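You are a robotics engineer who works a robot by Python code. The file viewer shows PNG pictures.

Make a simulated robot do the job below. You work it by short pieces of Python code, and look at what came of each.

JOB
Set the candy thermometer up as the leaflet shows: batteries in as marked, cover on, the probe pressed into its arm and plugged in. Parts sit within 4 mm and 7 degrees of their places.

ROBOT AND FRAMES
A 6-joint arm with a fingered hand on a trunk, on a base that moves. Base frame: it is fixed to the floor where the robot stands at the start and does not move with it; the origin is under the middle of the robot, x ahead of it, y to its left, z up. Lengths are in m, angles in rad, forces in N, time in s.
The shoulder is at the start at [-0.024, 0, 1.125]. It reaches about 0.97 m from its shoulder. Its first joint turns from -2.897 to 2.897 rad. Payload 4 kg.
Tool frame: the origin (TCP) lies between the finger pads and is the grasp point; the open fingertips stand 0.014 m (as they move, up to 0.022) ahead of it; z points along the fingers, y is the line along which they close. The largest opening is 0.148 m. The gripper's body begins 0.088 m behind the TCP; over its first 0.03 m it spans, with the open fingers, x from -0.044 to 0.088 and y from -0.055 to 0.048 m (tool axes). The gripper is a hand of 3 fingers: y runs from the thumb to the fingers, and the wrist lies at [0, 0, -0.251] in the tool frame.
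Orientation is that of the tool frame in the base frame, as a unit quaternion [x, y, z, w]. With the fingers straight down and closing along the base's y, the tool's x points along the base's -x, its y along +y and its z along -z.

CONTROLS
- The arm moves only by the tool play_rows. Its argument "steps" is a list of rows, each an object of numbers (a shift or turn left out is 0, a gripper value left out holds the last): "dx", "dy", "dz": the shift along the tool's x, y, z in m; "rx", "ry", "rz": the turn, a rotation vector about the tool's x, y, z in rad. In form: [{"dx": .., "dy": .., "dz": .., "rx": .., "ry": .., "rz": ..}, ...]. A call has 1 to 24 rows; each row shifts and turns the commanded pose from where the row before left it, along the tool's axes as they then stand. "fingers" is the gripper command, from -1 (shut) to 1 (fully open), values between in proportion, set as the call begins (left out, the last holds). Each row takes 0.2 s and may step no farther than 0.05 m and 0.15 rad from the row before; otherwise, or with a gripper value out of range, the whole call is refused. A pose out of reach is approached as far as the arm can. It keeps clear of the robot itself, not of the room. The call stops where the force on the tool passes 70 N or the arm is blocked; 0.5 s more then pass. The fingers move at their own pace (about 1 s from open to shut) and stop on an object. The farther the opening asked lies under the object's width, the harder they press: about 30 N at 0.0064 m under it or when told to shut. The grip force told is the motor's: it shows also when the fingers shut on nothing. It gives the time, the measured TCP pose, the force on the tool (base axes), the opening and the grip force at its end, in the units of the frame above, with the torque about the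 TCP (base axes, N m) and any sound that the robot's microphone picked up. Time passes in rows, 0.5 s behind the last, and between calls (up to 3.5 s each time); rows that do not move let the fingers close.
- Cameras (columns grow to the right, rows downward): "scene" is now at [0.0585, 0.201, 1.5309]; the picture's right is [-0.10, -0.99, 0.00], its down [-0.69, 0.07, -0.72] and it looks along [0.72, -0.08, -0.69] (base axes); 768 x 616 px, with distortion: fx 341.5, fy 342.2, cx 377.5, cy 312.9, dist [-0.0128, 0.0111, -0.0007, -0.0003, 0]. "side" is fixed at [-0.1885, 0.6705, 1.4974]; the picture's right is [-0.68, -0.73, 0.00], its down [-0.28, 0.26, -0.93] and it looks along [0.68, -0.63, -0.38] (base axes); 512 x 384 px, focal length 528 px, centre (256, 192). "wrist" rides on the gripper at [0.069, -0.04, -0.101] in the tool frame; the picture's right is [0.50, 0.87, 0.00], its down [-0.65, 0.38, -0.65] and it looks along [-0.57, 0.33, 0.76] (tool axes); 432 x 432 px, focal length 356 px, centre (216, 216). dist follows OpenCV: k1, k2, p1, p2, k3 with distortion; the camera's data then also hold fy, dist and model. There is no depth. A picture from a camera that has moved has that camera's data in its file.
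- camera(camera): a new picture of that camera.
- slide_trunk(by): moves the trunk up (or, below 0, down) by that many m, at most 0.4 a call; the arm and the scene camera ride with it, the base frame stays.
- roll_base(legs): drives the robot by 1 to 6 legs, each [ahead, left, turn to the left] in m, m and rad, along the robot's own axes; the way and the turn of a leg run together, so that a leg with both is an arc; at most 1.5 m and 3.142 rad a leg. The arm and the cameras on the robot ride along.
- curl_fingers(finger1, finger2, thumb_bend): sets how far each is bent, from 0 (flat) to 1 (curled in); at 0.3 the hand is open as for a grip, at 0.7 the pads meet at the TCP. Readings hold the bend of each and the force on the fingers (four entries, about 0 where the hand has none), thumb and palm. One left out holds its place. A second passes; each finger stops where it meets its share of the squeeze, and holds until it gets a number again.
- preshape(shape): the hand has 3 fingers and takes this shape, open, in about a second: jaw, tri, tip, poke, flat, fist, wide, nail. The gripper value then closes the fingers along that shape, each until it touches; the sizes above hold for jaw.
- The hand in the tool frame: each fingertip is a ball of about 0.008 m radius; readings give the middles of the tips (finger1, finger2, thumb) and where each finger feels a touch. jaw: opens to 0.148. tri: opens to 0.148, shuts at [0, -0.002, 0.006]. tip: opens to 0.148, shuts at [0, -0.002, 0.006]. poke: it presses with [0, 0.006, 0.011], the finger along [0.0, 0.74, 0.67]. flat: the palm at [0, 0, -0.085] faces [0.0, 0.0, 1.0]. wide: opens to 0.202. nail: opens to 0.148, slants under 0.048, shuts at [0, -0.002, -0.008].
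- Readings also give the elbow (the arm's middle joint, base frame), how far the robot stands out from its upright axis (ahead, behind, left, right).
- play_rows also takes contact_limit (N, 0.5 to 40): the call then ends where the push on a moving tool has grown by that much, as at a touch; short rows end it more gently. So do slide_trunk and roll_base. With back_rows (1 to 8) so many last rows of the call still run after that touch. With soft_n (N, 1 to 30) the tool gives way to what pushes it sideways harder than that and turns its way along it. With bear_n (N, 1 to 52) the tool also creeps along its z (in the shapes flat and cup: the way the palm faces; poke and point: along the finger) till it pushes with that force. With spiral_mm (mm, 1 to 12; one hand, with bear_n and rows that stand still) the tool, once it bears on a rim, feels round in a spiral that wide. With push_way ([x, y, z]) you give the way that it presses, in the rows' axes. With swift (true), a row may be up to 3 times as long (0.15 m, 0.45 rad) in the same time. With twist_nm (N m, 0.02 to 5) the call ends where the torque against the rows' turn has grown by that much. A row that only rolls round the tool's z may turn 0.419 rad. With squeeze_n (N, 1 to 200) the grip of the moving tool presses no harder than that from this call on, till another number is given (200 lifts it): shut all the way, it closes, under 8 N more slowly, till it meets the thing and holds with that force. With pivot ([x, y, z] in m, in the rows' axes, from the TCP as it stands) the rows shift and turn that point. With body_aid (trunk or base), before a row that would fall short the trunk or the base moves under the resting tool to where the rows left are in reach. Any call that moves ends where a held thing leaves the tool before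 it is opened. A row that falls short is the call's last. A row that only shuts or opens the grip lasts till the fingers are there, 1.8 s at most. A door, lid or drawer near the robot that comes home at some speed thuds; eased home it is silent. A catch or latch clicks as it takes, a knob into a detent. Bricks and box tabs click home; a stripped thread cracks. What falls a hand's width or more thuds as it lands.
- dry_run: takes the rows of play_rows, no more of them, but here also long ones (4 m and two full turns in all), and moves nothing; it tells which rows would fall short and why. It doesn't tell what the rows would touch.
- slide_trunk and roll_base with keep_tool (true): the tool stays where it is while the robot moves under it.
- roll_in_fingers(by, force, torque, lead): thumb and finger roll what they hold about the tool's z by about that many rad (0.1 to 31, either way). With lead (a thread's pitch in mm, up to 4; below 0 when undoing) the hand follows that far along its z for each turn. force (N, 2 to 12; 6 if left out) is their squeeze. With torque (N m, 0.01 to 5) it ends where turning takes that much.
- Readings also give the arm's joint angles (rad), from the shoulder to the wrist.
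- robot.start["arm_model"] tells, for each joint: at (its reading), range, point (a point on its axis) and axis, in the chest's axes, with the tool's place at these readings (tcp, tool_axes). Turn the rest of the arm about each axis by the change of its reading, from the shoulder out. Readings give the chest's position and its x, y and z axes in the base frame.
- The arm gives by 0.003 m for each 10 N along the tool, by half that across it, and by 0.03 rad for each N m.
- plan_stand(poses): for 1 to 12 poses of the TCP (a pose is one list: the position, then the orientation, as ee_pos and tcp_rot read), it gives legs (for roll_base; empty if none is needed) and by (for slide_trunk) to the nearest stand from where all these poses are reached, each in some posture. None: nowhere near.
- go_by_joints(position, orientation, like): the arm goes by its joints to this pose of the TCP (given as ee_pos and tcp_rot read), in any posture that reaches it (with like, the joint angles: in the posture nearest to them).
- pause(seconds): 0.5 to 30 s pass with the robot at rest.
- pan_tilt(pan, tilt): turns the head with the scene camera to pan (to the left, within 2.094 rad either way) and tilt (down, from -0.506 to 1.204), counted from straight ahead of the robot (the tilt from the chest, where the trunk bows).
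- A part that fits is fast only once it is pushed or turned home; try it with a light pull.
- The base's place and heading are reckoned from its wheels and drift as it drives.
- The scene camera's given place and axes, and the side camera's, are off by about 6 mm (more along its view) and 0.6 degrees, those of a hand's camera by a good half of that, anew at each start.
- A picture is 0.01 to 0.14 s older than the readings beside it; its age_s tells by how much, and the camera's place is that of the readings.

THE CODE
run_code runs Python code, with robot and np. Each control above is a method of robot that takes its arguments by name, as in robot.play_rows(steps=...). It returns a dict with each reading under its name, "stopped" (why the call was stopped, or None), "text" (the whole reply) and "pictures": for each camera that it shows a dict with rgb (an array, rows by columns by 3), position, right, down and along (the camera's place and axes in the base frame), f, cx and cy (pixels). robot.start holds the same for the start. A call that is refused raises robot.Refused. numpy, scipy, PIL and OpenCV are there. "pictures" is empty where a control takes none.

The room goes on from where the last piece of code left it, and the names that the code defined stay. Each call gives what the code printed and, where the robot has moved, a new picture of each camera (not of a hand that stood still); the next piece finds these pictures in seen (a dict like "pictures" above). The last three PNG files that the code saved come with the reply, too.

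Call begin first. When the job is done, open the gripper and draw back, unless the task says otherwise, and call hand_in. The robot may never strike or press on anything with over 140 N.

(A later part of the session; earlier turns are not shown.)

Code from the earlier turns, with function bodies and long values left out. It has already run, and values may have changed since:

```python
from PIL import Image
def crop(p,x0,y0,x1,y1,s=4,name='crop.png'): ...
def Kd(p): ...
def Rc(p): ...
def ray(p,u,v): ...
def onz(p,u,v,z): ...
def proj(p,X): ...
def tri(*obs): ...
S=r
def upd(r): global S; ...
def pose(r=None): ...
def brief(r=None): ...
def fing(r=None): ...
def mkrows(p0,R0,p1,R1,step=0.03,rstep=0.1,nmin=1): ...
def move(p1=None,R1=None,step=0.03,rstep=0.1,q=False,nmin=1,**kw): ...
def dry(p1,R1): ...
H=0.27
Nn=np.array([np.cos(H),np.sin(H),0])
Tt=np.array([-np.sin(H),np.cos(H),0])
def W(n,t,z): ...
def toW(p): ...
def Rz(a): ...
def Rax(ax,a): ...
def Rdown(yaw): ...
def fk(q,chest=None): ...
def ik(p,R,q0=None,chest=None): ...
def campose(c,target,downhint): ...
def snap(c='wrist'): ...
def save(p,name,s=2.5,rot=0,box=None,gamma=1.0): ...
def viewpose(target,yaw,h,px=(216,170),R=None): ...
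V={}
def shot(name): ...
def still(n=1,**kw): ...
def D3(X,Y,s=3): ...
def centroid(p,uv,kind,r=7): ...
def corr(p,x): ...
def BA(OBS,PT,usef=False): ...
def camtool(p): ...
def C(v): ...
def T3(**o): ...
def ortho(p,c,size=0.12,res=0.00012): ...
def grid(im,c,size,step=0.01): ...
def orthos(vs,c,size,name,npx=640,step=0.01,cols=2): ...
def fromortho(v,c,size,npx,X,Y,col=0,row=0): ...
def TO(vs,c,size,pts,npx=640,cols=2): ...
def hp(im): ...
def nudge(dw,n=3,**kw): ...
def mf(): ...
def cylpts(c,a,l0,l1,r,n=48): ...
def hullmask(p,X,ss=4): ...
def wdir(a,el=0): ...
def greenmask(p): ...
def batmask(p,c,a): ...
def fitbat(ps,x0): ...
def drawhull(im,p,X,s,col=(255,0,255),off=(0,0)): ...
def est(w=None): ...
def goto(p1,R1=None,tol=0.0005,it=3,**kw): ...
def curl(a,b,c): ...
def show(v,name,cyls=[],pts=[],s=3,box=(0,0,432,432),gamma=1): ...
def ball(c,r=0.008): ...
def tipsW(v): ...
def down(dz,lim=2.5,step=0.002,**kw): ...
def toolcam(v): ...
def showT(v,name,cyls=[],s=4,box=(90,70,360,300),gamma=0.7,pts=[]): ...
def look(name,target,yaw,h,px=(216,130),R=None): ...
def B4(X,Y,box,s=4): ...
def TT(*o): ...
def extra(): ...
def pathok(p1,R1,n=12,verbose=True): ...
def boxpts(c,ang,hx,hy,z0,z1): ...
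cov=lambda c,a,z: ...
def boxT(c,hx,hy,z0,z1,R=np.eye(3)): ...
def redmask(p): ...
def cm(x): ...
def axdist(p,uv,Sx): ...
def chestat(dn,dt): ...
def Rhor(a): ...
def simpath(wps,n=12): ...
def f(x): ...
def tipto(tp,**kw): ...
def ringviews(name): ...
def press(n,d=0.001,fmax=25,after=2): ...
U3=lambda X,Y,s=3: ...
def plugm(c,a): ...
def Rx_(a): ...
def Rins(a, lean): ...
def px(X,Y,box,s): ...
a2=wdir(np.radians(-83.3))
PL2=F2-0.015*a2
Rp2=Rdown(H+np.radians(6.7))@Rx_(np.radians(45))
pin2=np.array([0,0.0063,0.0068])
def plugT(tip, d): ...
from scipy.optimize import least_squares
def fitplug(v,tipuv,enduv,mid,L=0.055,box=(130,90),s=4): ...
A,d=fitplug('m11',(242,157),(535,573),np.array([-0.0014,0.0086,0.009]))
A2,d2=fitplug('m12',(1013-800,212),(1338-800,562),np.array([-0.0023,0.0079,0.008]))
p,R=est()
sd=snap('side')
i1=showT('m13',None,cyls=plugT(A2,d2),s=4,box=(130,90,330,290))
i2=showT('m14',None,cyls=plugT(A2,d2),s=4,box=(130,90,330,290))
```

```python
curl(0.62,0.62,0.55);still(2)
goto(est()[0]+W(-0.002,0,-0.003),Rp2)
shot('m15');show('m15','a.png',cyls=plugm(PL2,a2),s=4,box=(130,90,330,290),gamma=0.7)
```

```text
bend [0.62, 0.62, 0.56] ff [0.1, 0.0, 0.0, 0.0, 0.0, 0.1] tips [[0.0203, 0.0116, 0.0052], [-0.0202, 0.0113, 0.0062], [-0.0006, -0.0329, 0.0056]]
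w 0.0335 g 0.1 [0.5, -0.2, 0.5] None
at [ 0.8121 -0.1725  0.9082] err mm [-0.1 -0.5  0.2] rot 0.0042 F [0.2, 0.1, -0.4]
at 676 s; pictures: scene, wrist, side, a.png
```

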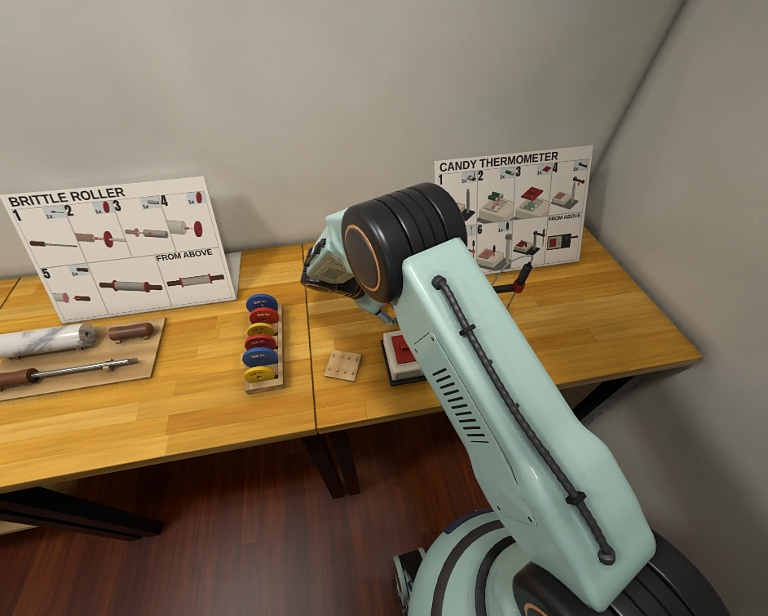

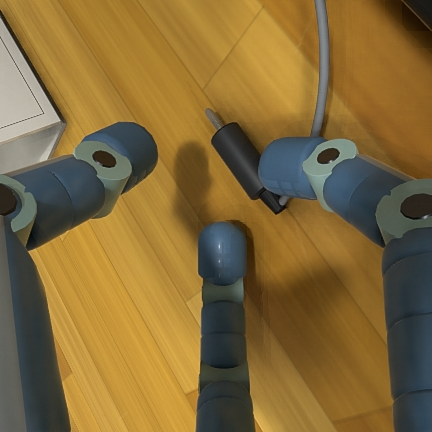

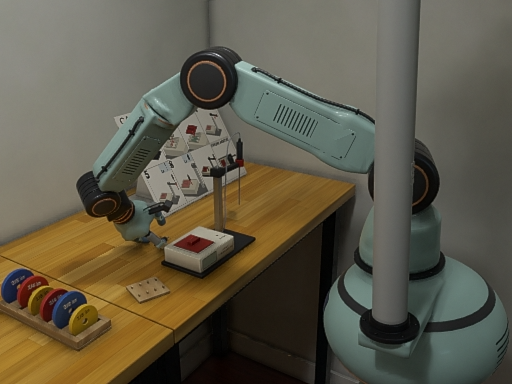

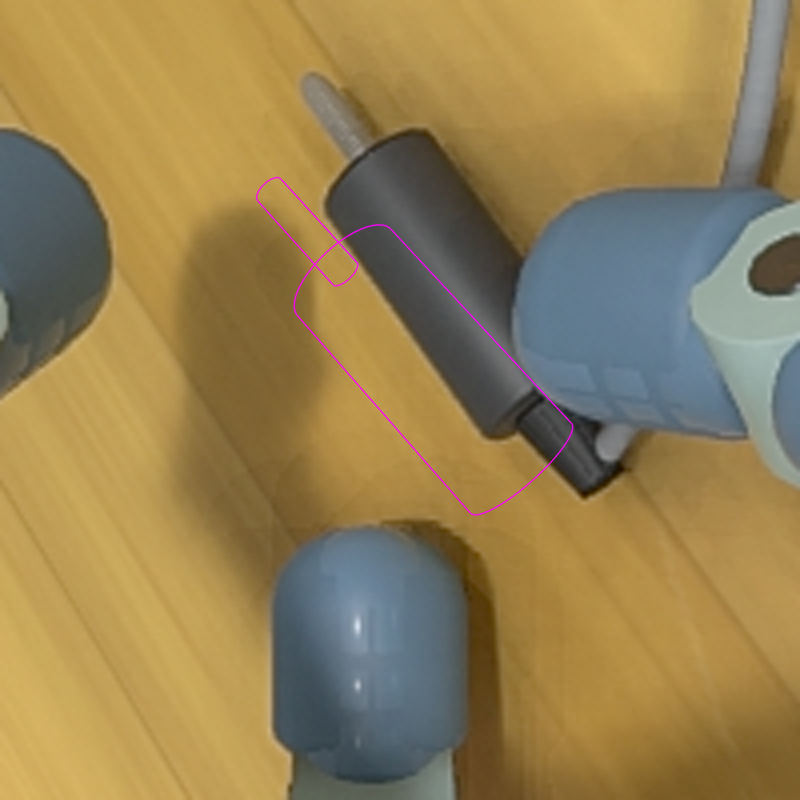

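```python
def plugtable(v,tipuv,enduv,box=(130,90),s=4):
    A=onz(C(v),*px(*tipuv,box,s),0.888);B=onz(C(v),*px(*enduv,box,s),0.888);d=(A-B)/np.linalg.norm(A-B)
    print(toW(A),toW(B),np.linalg.norm(A-B),np.degrees(np.arctan2(d@Tt,d@Nn)));return (A+B)/2+d*(0.0275-0.014),d
F2,a2=plugtable('m15',(310,77),(603,480));PL2=F2-0.015*a2
yaw2=np.arctan2(a2@Tt,a2@Nn)+np.pi/2
Rp2=Rdown(H+yaw2)@Rx_(np.radians(45))
pp=F2-0.021*a2-Rp2@pin2
still(1,squeeze_n=5)
goto(pp+[0,0,0.010],Rp2)
curl(0.635,0.635,0.55);still(2)
shot('m16');show('m16','a.png',cyls=plugm(PL2,a2),s=4,box=(130,90,330,290),gamma=0.7)
p,R=est();print('plug in tool',(R.T@(PL2-p)*1000).round(1))
```

```text
[ 0.8054 -0.2137  0.888 ] [ 0.8061 -0.159   0.888 ] 0.0547264689491566 -90.74902904751603
at [ 0.8058 -0.1785  0.9078] err mm [ 0.   0.1 -0.5] rot 0.004 F [-0.1, 0.2, -0.7]
bend [0.63, 0.63, 0.55] ff [0.0, 0.0, 0.0, 0.0, 0.0, 0.0] tips [[0.0179, 0.01, 0.0062], [-0.0178, 0.0112, 0.0057], [0.0004, -0.0367, 0.0065]]
w 0.0343 g 0.1 [0.1, -0.1, 0.2] None
plug in tool [-0.1  9.4 18.2]
at 680 s; pictures: scene, wrist, side, a.png
```

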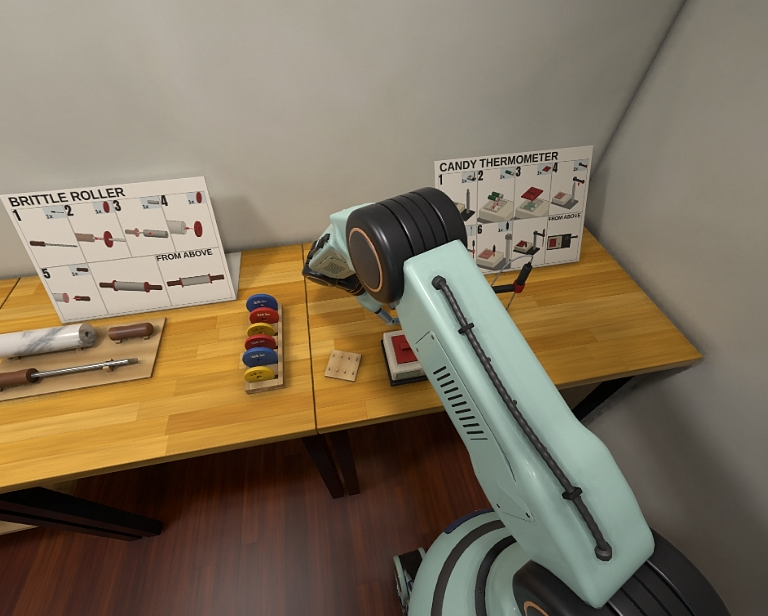

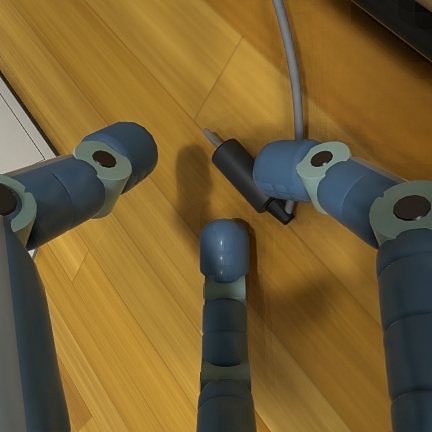

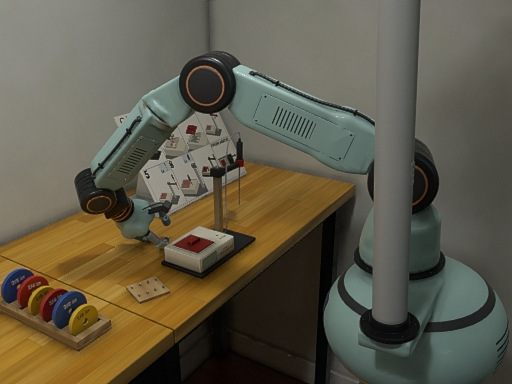

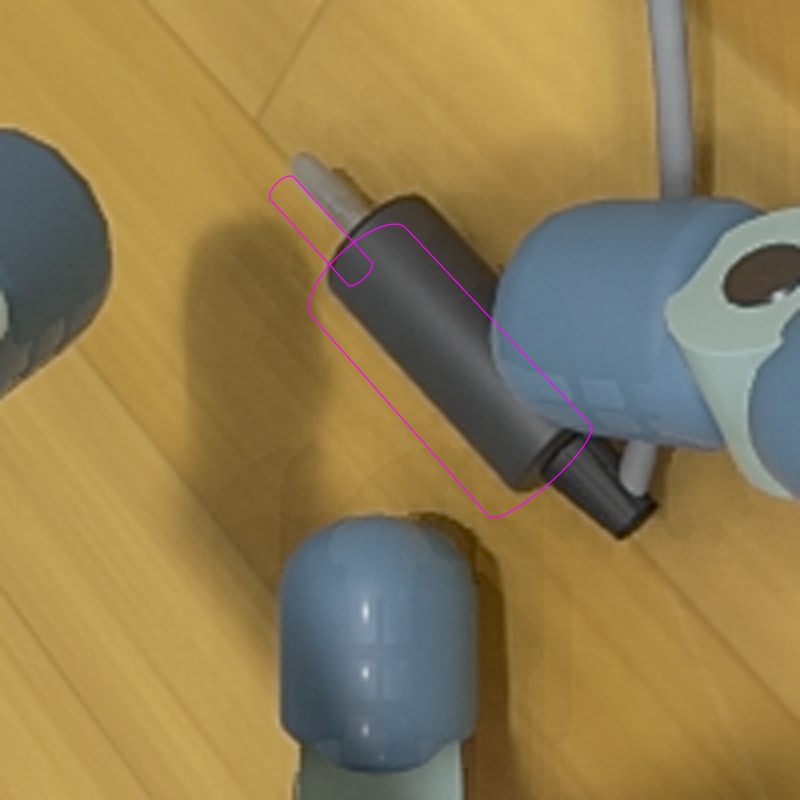

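```python
F2,a2=plugtable('m16',(298,158),(637,521))
upd(robot.pause(seconds=2));shot('m17')
i1=show('m16',None,cyls=plugm(F2-0.015*a2,a2),s=4,box=(130,90,330,290),gamma=0.7)
i2=show('m17',None,cyls=plugm(F2-0.015*a2,a2),s=4,box=(130,90,330,290),gamma=0.7)
Image.fromarray(np.hstack([i1,i2])).save('a.png')
for v in ('m15','m16','m17'):
    print(v,toW(V[v]['tool'][0]),toW(camtool(V[v])[0]),toW(fk(V[v]['S']['joint angles'])[0]))
```

```text
[ 0.8013 -0.214   0.888 ] [ 0.8018 -0.1589  0.888 ] 0.055153667296045504 -90.49240139492697
m15 [ 0.8122 -0.1738  0.9086] [ 0.8123 -0.1717  0.9077] [ 0.8117 -0.1726  0.9083]
m16 [ 0.8049 -0.1794  0.9072] [ 0.8061 -0.1778  0.9073] [ 0.806  -0.179   0.9079]
m17 [ 0.8049 -0.1793  0.9072] [ 0.8061 -0.1778  0.9073] [ 0.806  -0.179   0.9079]
at 682 s; pictures: scene, wrist, side, a.png
```

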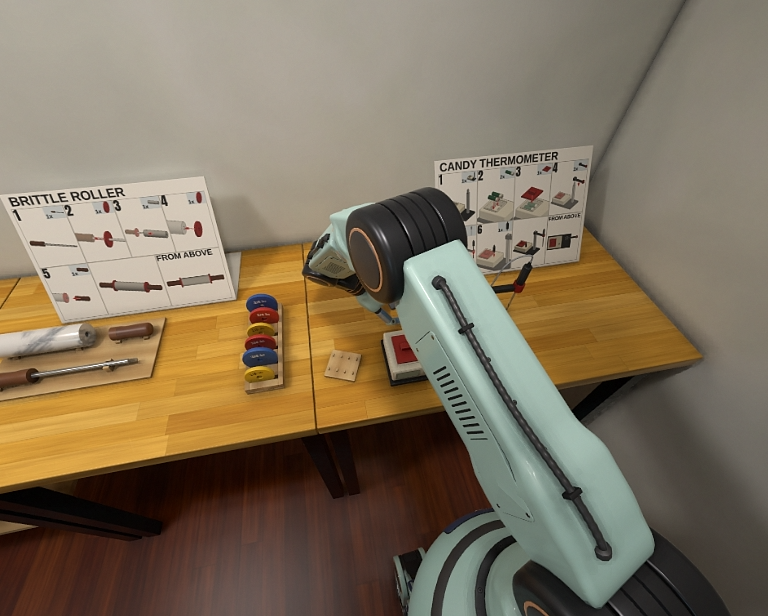

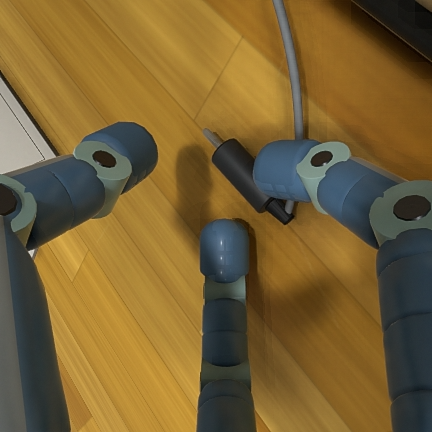

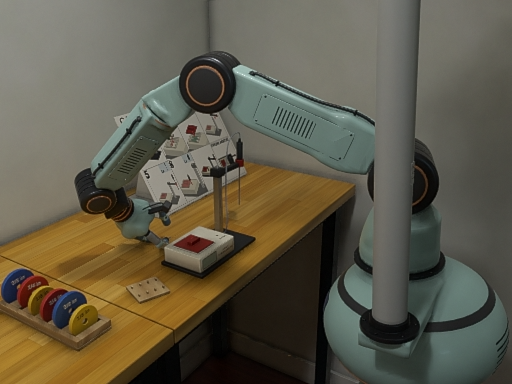

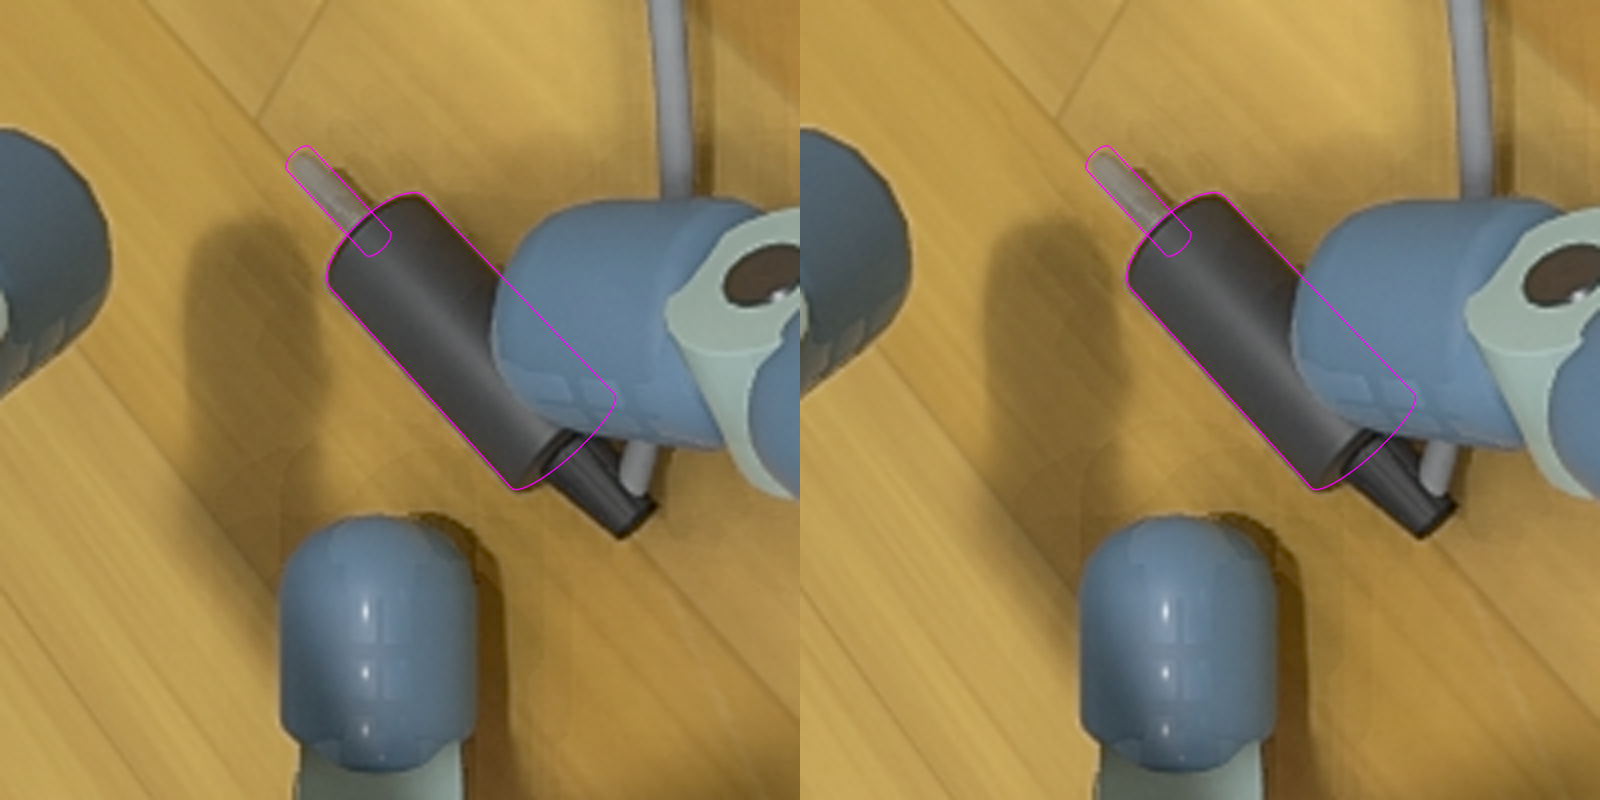

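```python
PL2=F2-0.015*a2;pp=F2-0.021*a2-Rp2@pin2
curl(0.62,0.62,0.55)
goto(pp+[0,0,0.010],Rp2)
down(0.012,lim=1.5,step=0.0015);fing();print(S.get('touch'))
shot('m18')
curl(0.645,0.645,0.55);still(1)
down(0.005,lim=1.5,step=0.001);fing();print(S.get('touch'))
shot('m19')
i1=show('m18',None,cyls=plugm(PL2,a2),s=4,box=(130,90,330,290),gamma=0.7)
i2=show('m19',None,cyls=plugm(PL2,a2),s=4,box=(130,90,330,290),gamma=0.7)
Image.fromarray(np.hstack([i1,i2])).save('a.png')
p,R=est();print('plug in tool',(R.T@(PL2-p)*1000).round(1),'tips',[toW(p+R@np.array(t)) for t in S['fingertips']])
```

```text
bend [0.62, 0.62, 0.55] ff [0.1, 0.0, 0.0, 0.0, 0.0, 0.0] tips [[0.02, 0.0109, 0.006], [-0.0201, 0.0127, 0.0067], [0.0004, -0.0367, 0.0065]]
w 0.0359 g 0.1 [-0.7, 0.3, -0.6] None
at [ 0.8027 -0.1782  0.9086] err mm [-1.1 -0.4 -1.4] rot 0.0049 F [0.0, 0.4, -0.6]
down -> [ 0.8019 -0.1787  0.9014] F [-0.38  0.03  1.14] M [0.01, 0.05, 0.01] stop stopped in row 7: the force on the tool changed by as much a []
bend [0.62, 0.62, 0.55] ff [0.2, 0.1, 0.1, 0.0, 0.1, 0.1] tips [[0.0193, 0.0112, 0.0071], [-0.0194, 0.0122, 0.007], [0.0004, -0.0367, 0.0065]]
None
bend [0.64, 0.64, 0.55] ff [0.0, 0.0, 0.1, 0.0, 0.0, 0.1] tips [[0.0159, 0.0103, 0.0061], [-0.0166, 0.0101, 0.0056], [0.0004, -0.0367, 0.0065]]
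w 0.0334 g 0.0 [0.3, -0.4, -0.6] None
down -> [ 0.802  -0.1785  0.9   ] F [-0.07 -0.04  0.84] M [0.04, 0.01, 0.01] stop stopped in row 3: the force on the tool changed by as much a []
bend [0.64, 0.64, 0.55] ff [0.2, 0.2, 0.0, 0.1, 0.0, 0.0] tips [[0.017, 0.0094, 0.0061], [-0.0165, 0.0102, 0.0065], [0.0004, -0.0367, 0.0065]]
None
plug in tool [ 0.4  3.9 13. ] tips [array([ 0.785 , -0.1759,  0.889 ]), array([ 0.8185, -0.1761,  0.8881]), array([ 0.8013, -0.209 ,  0.9213])]
at 690 s; pictures: scene, wrist, side, a.png
```

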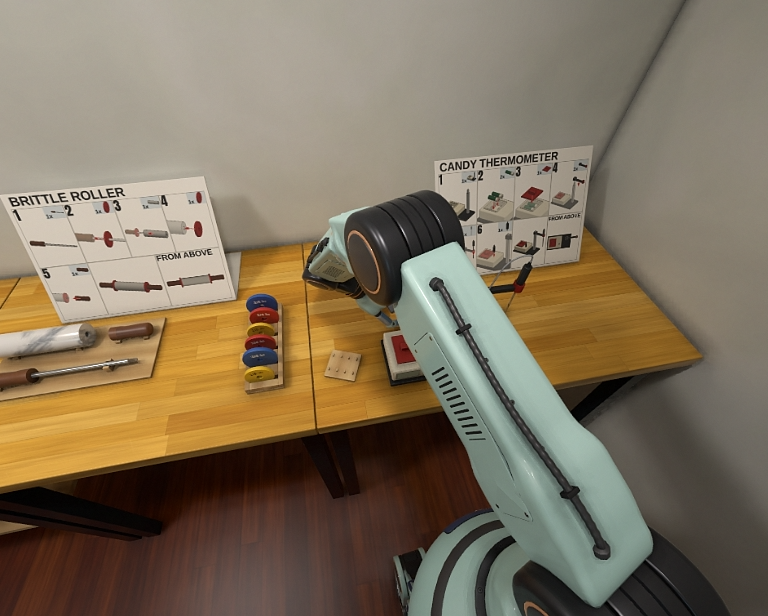

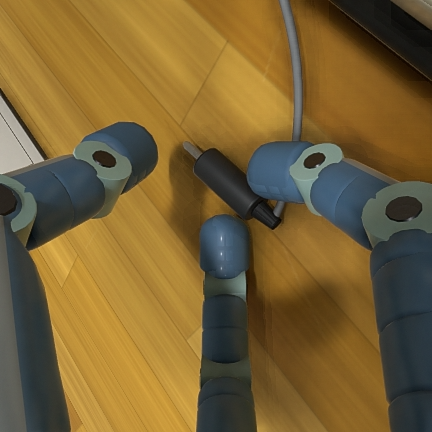

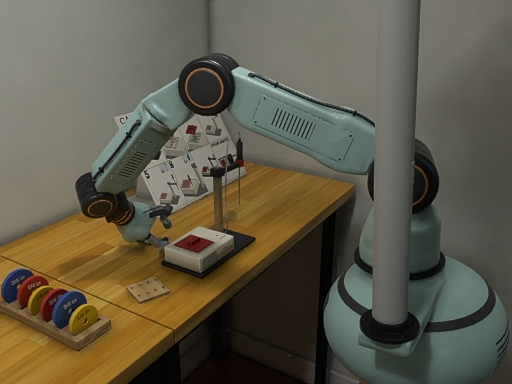

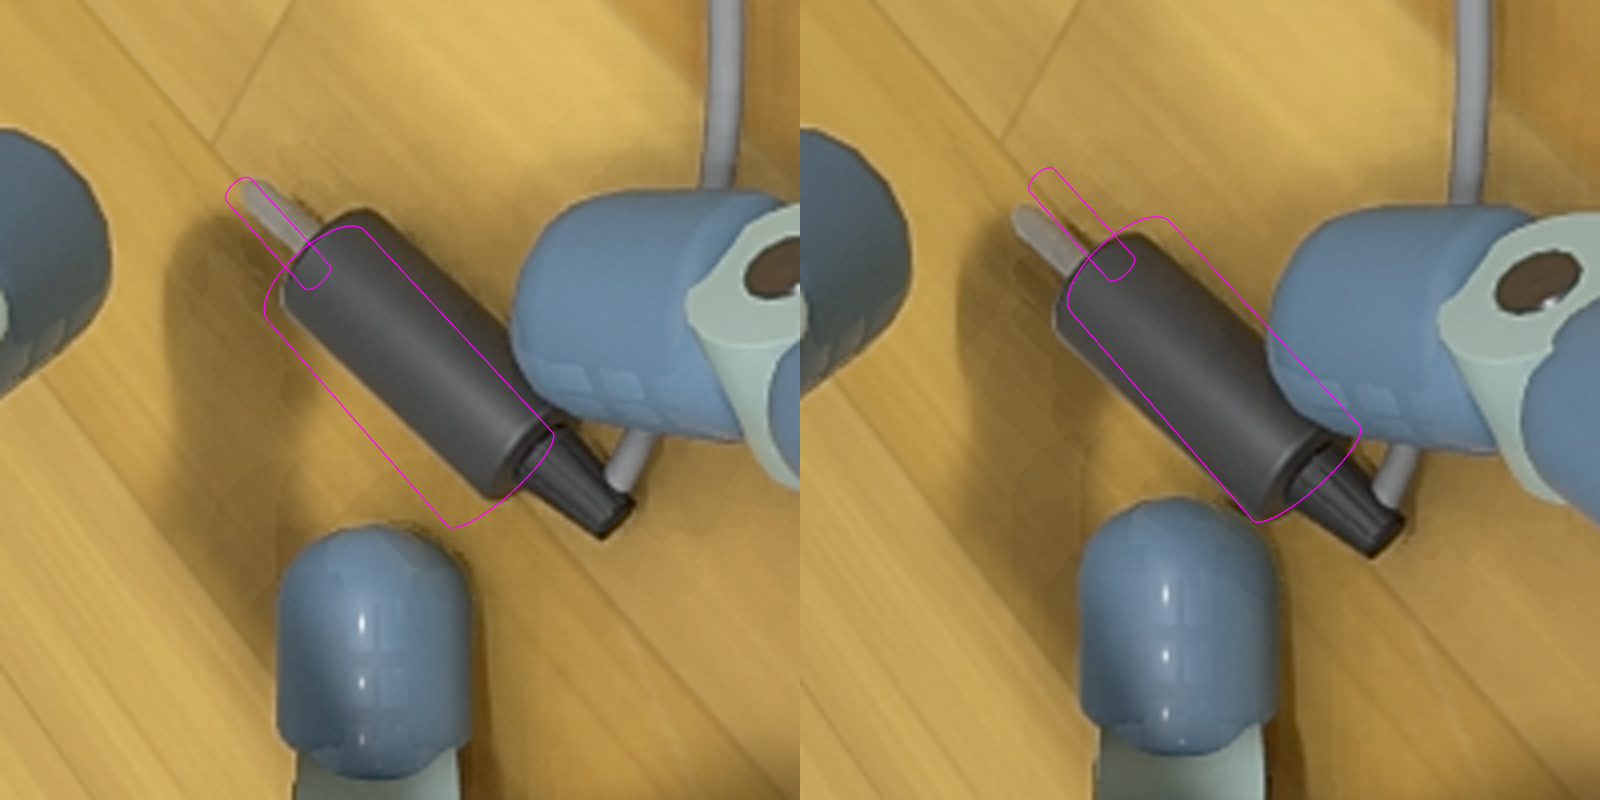

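```python
curl(0.657,0.657,0.55);still(1);fing()
down(0.003,lim=1.5,step=0.001);fing();print(S.get('touch'))
curl(0.672,0.672,0.55);still(4);fing();print(S.get('touch'),mf())
shot('m20')
down(-0.012,lim=6,step=0.003);fing();print(S.get('touch'))
shot('m21')
i1=showT('m20',None,s=4,box=(130,90,330,290));i2=showT('m21',None,s=4,box=(130,90,330,290))
Image.fromarray(np.hstack([i1,i2])).save('a.png')
```

```text
bend [0.65, 0.65, 0.55] ff [0.1, 0.0, 0.0, 0.0, 0.1, 0.1] tips [[0.0146, 0.0081, 0.0061], [-0.0148, 0.0092, 0.0055], [0.0004, -0.0367, 0.0065]]
w 0.0315 g 0.4 [-0.4, 0.3, 0.9] None
bend [0.65, 0.65, 0.55] ff [0.1, 0.0, 0.0, 0.0, 0.0, 0.0] tips [[0.0146, 0.0081, 0.0061], [-0.0148, 0.0092, 0.0055], [0.0004, -0.0367, 0.0065]]
down -> [ 0.8022 -0.1781  0.8994] F [-0.58 -0.08  0.46] M [0.01, 0.03, -0.05] stop stopped in row 3: the force on the tool changed by as much a []
bend [0.65, 0.65, 0.55] ff [0.1, 0.0, 0.0, 0.0, 0.0, 0.0] tips [[0.0146, 0.0081, 0.0061], [-0.0153, 0.0075, 0.0061], [0.0004, -0.0367, 0.0065]]
None
bend [0.65, 0.66, 0.55] ff [1.6, 2.1, 0.0, 0.0, 0.1, 0.0] tips [[0.0145, 0.0075, 0.0075], [-0.0139, 0.0058, 0.0068], [0.0004, -0.0367, 0.0065]]
w 0.0306 g 1.9 [0.7, 0.2, 1.7] None
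bend [0.65, 0.66, 0.55] ff [2.0, 2.2, 0.0, 0.0, 0.0, 0.1] tips [[0.0145, 0.0075, 0.0075], [-0.012, 0.0065, 0.0061], [0.0004, -0.0367, 0.0065]]
[[0.007, 0.0088, 0.0071], [-0.006, 0.0077, 0.008], None] [-0.41  0.53  1.96]
down -> [ 0.8029 -0.1783  0.9109] F [-0.25 -0.16  0.52] M [-0.03, 0.03, -0.01] stop None []
bend [0.65, 0.66, 0.55] ff [2.0, 2.0, 0.0, 0.0, 0.0, 0.0] tips [[0.0137, 0.0092, 0.0071], [-0.0112, 0.0079, 0.0057], [0.0004, -0.0367, 0.0065]]
[[0.0067, 0.0095, 0.0075], [-0.0056, 0.0082, 0.0083], None]
at 697 s; pictures: scene, wrist, side, a.png
```

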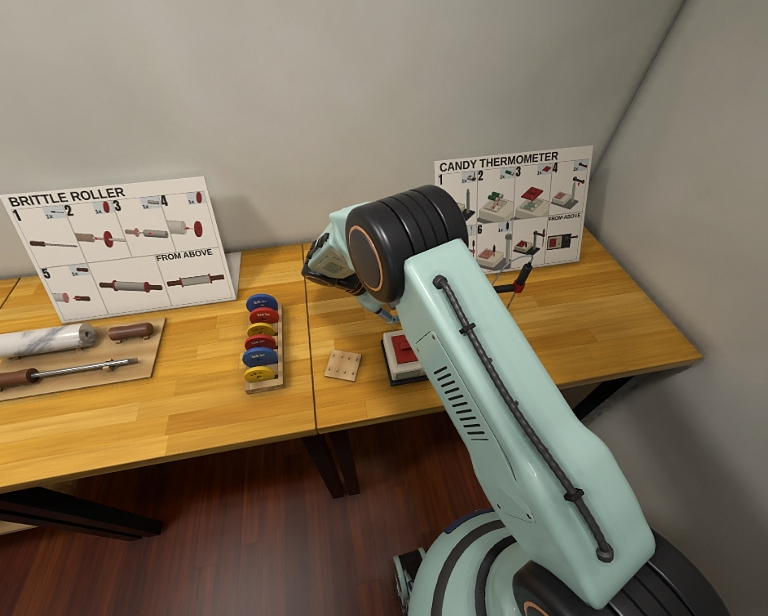

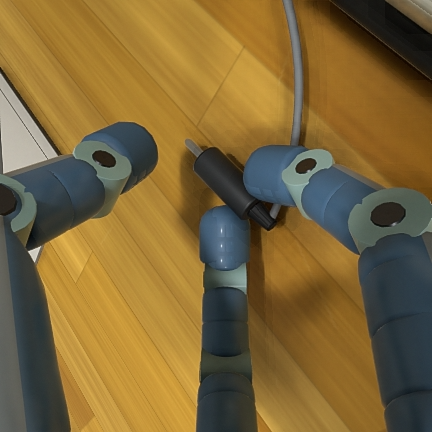

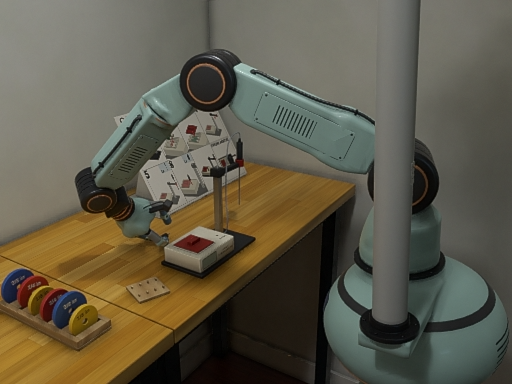

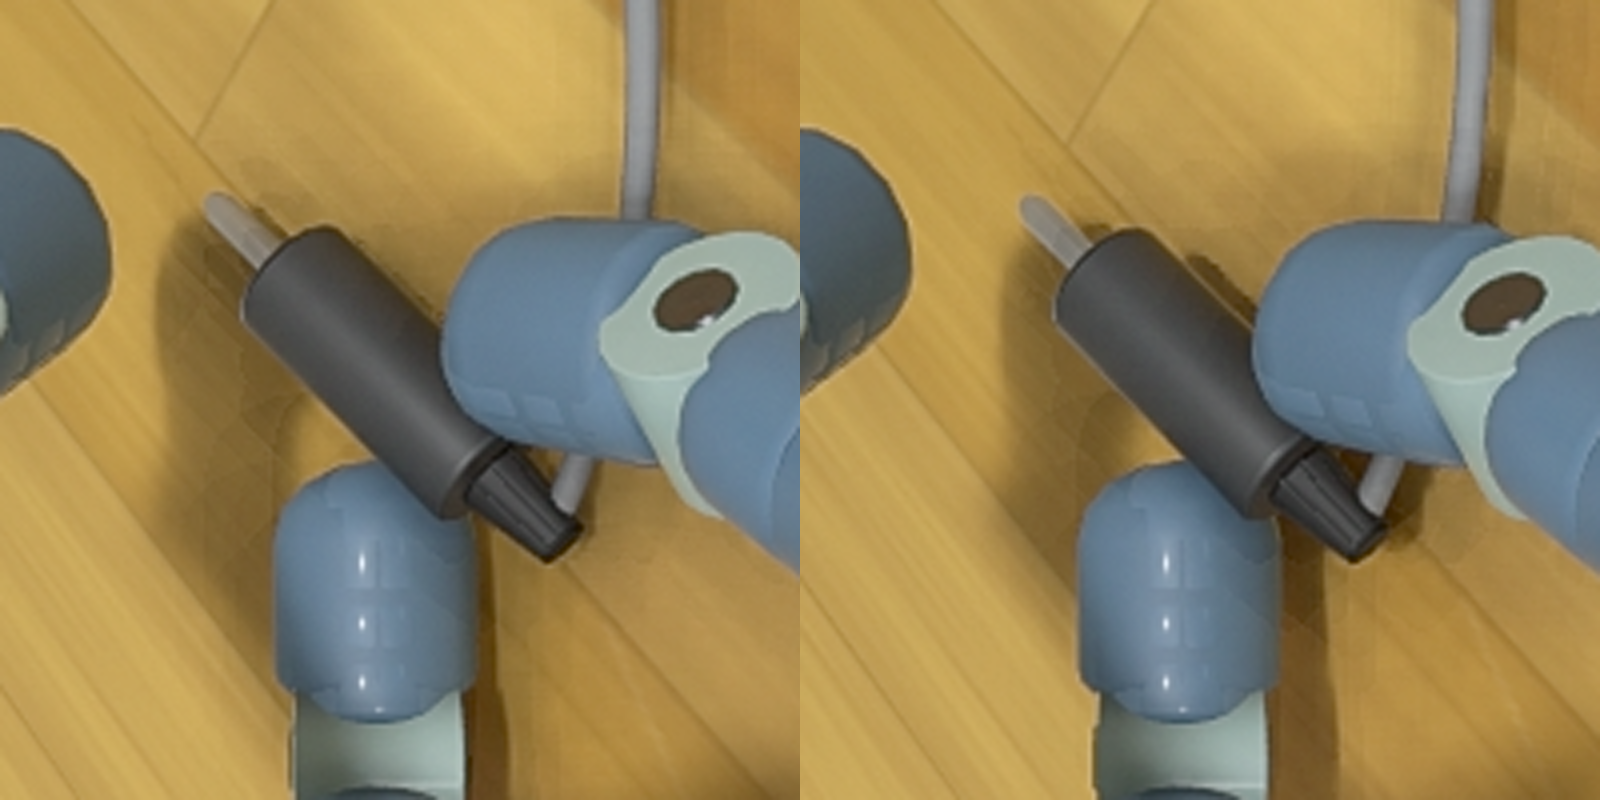

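```python
upd(robot.curl_fingers(thumb_bend=0.675));still(4);fing();print(S.get('touch'))
shot('m22')
upd(robot.pause(seconds=8));fing();print(S.get('touch'))
shot('m23')
A3,d3=fitplug('m21',(1028-800,200),(1368-800,543),np.array([0.0006,0.0086,0.0077]))
i1=showT('m22',None,cyls=plugT(A3,d3),s=4,box=(130,90,330,290));i2=showT('m23',None,cyls=plugT(A3,d3),s=4,box=(130,90,330,290))
Image.fromarray(np.hstack([i1,i2])).save('a.png')
```

```text
bend [0.66, 0.67, 0.6] ff [2.7, 2.8, 0.0, 0.1, 0.0, 0.1] tips [[0.0134, 0.0074, 0.0052], [-0.0127, 0.0075, 0.0063], [-0.0002, -0.0308, 0.0083]]
[[0.0071, 0.0087, 0.0066], [-0.0069, 0.0072, 0.0066], None]
bend [0.66, 0.67, 0.6] ff [2.7, 2.8, 0.0, 0.0, 0.1, 0.0] tips [[0.0134, 0.0074, 0.0052], [-0.0127, 0.0075, 0.0063], [-0.0002, -0.0308, 0.0083]]
[[0.0071, 0.0071, 0.007], [-0.0082, 0.0068, 0.0064], None]
tip [ -2.6 -17.1  36.1] d [-0.085 -0.669  0.738] res [ 0.  -0.1 -0.  -0. ] pinch from tip 38.4 ang from z 42.4
at 707 s; pictures: scene, wrist, side, a.png
```

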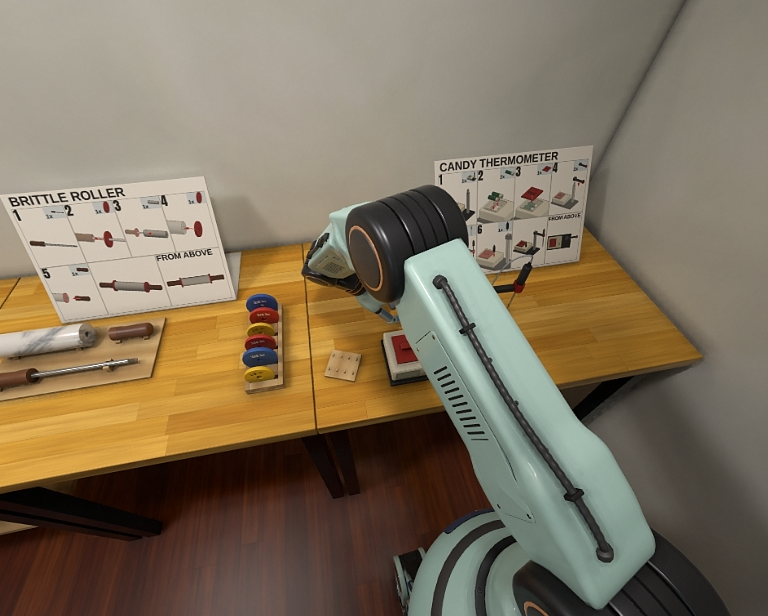

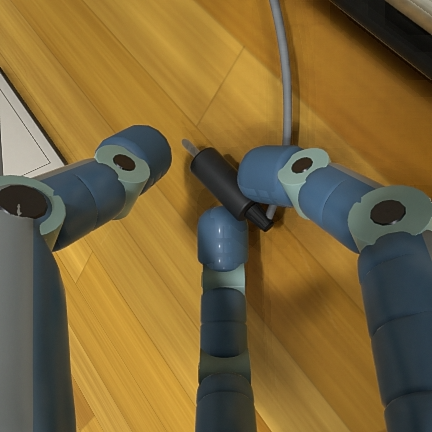

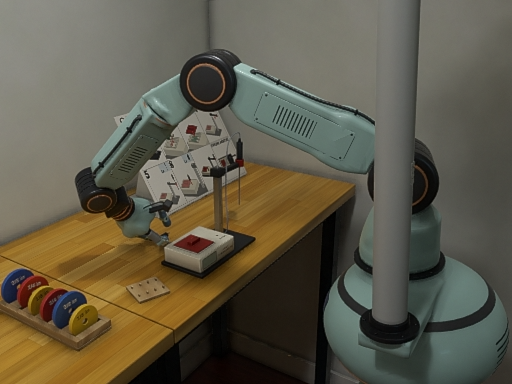

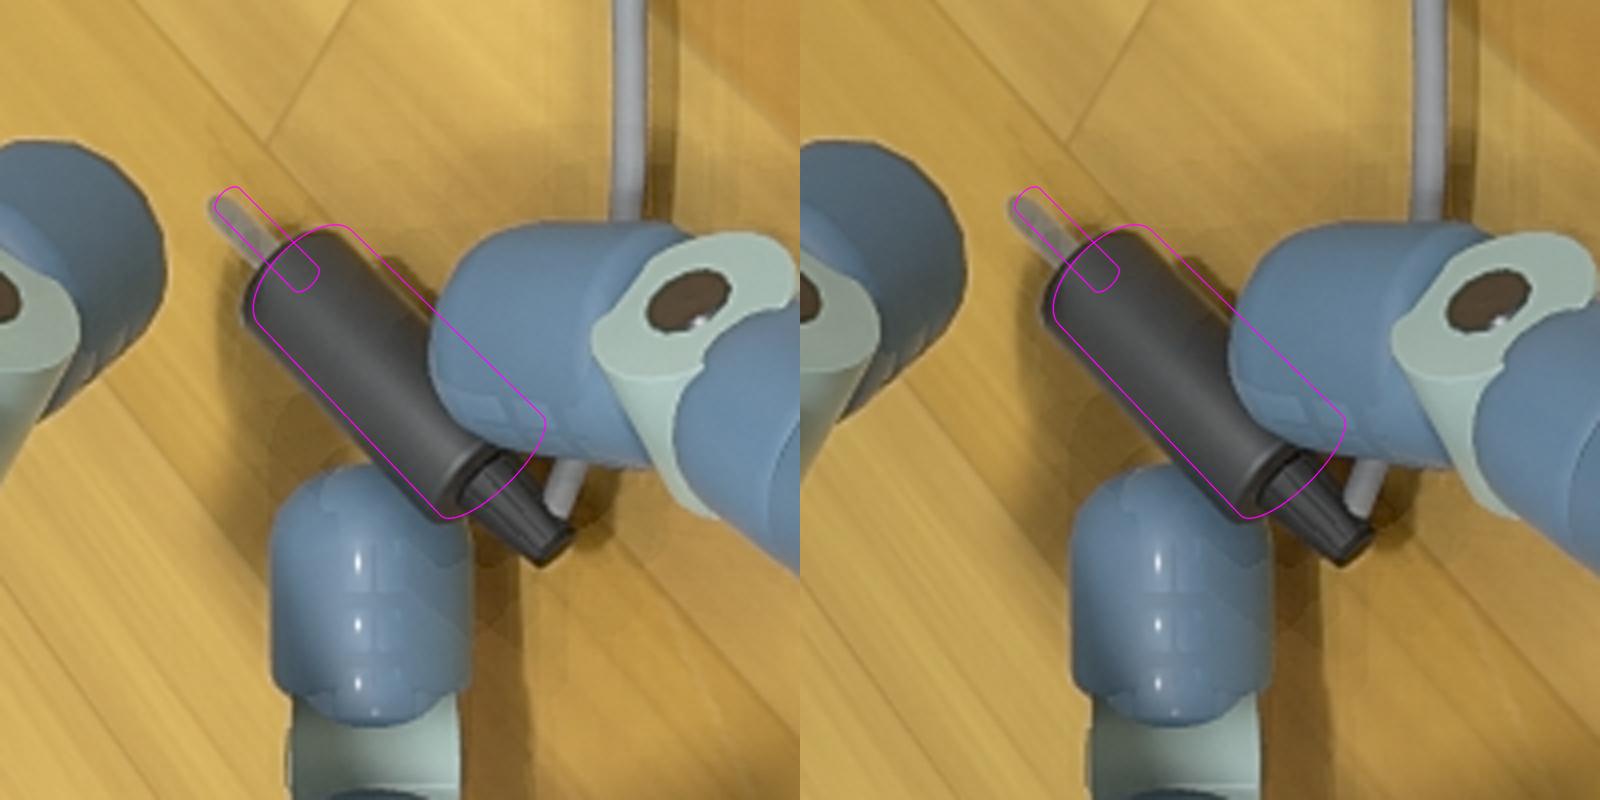

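```python
upd(robot.curl_fingers(thumb_bend=0.68));fing();print(S['text'][-400:]);still(4);fing();print(S.get('touch'))
shot('m24');showT('m24','a.png',cyls=plugT(A3,d3),s=4,box=(130,90,330,290))
```

```text
bend [0.66, 0.67, 0.63] ff [2.6, 2.8, 0.1, 0.0, 0.0, 0.0] tips [[0.0134, 0.0074, 0.0052], [-0.0127, 0.0075, 0.0063], [0.0001, -0.0253, 0.0077]]
007], -]
joint angles: [-0.333, 0.981, 0.0, 1.368, -0.819, 1.206, -0.724]
elbow: [0.5683, 0.0632, 1.3224]
trunk travel left (down, up): [-0.315, 0.002]
robot x, y, heading: [0.2882, -0.1225, 0.266]
stands out: [0.616, 0.26, 0.347, 0.26]
chest position: [0.2528, -0.1365, 1.1699]
chest axes: [[0.9619, 0.2639, -0.0714], [-0.2646, 0.9644, 0.0], [0.0688, 0.0189, 0.9974]]
head pan, tilt: [-0.201, 0.902]
bend [0.66, 0.67, 0.63] ff [2.7, 2.8, 0.0, 0.0, 0.1, 0.1] tips [[0.0134, 0.0074, 0.0052], [-0.0127, 0.0075, 0.0063], [0.0001, -0.0253, 0.0077]]
[[0.0069, 0.0076, 0.0063], [-0.0065, 0.0073, 0.0062], None]
at 709 s; pictures: scene, wrist, side, a.png
```

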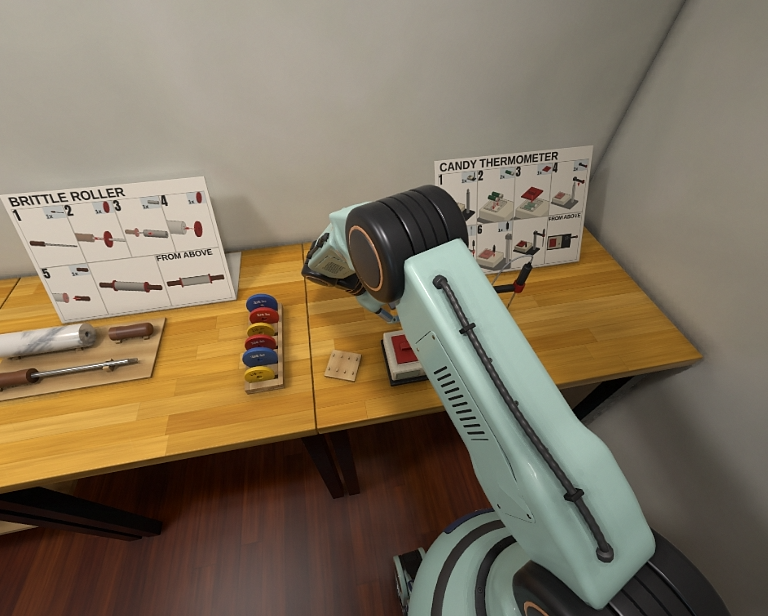

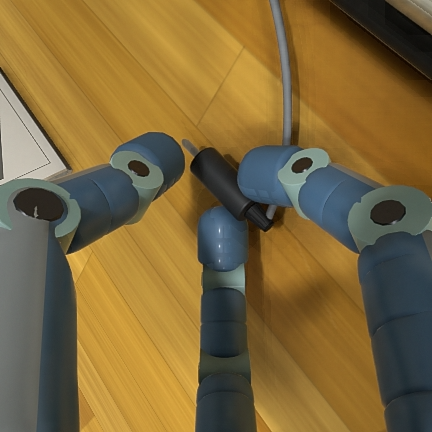

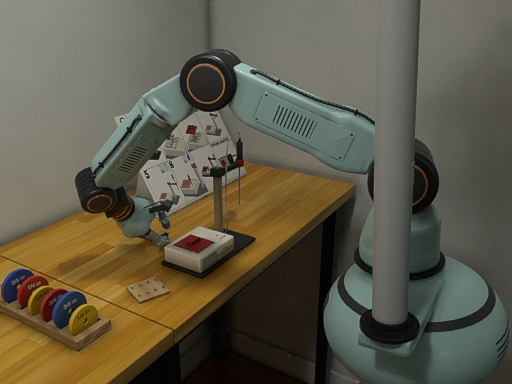

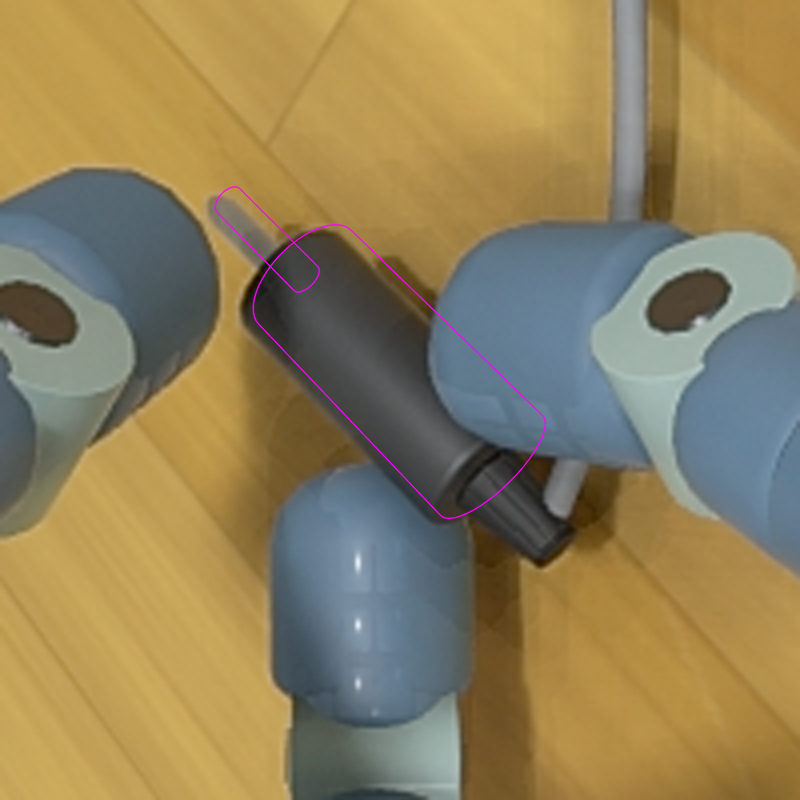

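```python
for i in range(5):
    upd(robot.curl_fingers(thumb_bend=0.685));fing()
    if S['fingertips'][2][1]>-0.0135 or S['finger forces'][4]>0.4: break
still(4);fing();print(S.get('touch'))
shot('m25');showT('m25','a.png',cyls=plugT(A3,d3),s=4,box=(130,90,330,290))
```

```text
bend [0.66, 0.67, 0.66] ff [2.7, 2.8, 0.1, 0.0, 0.1, 0.0] tips [[0.0134, 0.0074, 0.0052], [-0.0127, 0.0075, 0.0063], [-0.0006, -0.018, 0.0068]]
bend [0.66, 0.67, 0.68] ff [2.7, 2.8, 0.0, 0.0, 0.0, 0.1] tips [[0.0134, 0.0074, 0.0052], [-0.0127, 0.0075, 0.0063], [0.0003, -0.0122, 0.0061]]
bend [0.66, 0.67, 0.68] ff [2.6, 2.8, 0.0, 0.0, 0.0, 0.0] tips [[0.0134, 0.0074, 0.0052], [-0.0127, 0.0075, 0.0063], [0.0003, -0.0122, 0.0061]]
[[0.0072, 0.0083, 0.0074], [-0.0076, 0.0067, 0.0064], None]
at 712 s; pictures: scene, wrist, side, a.png
```

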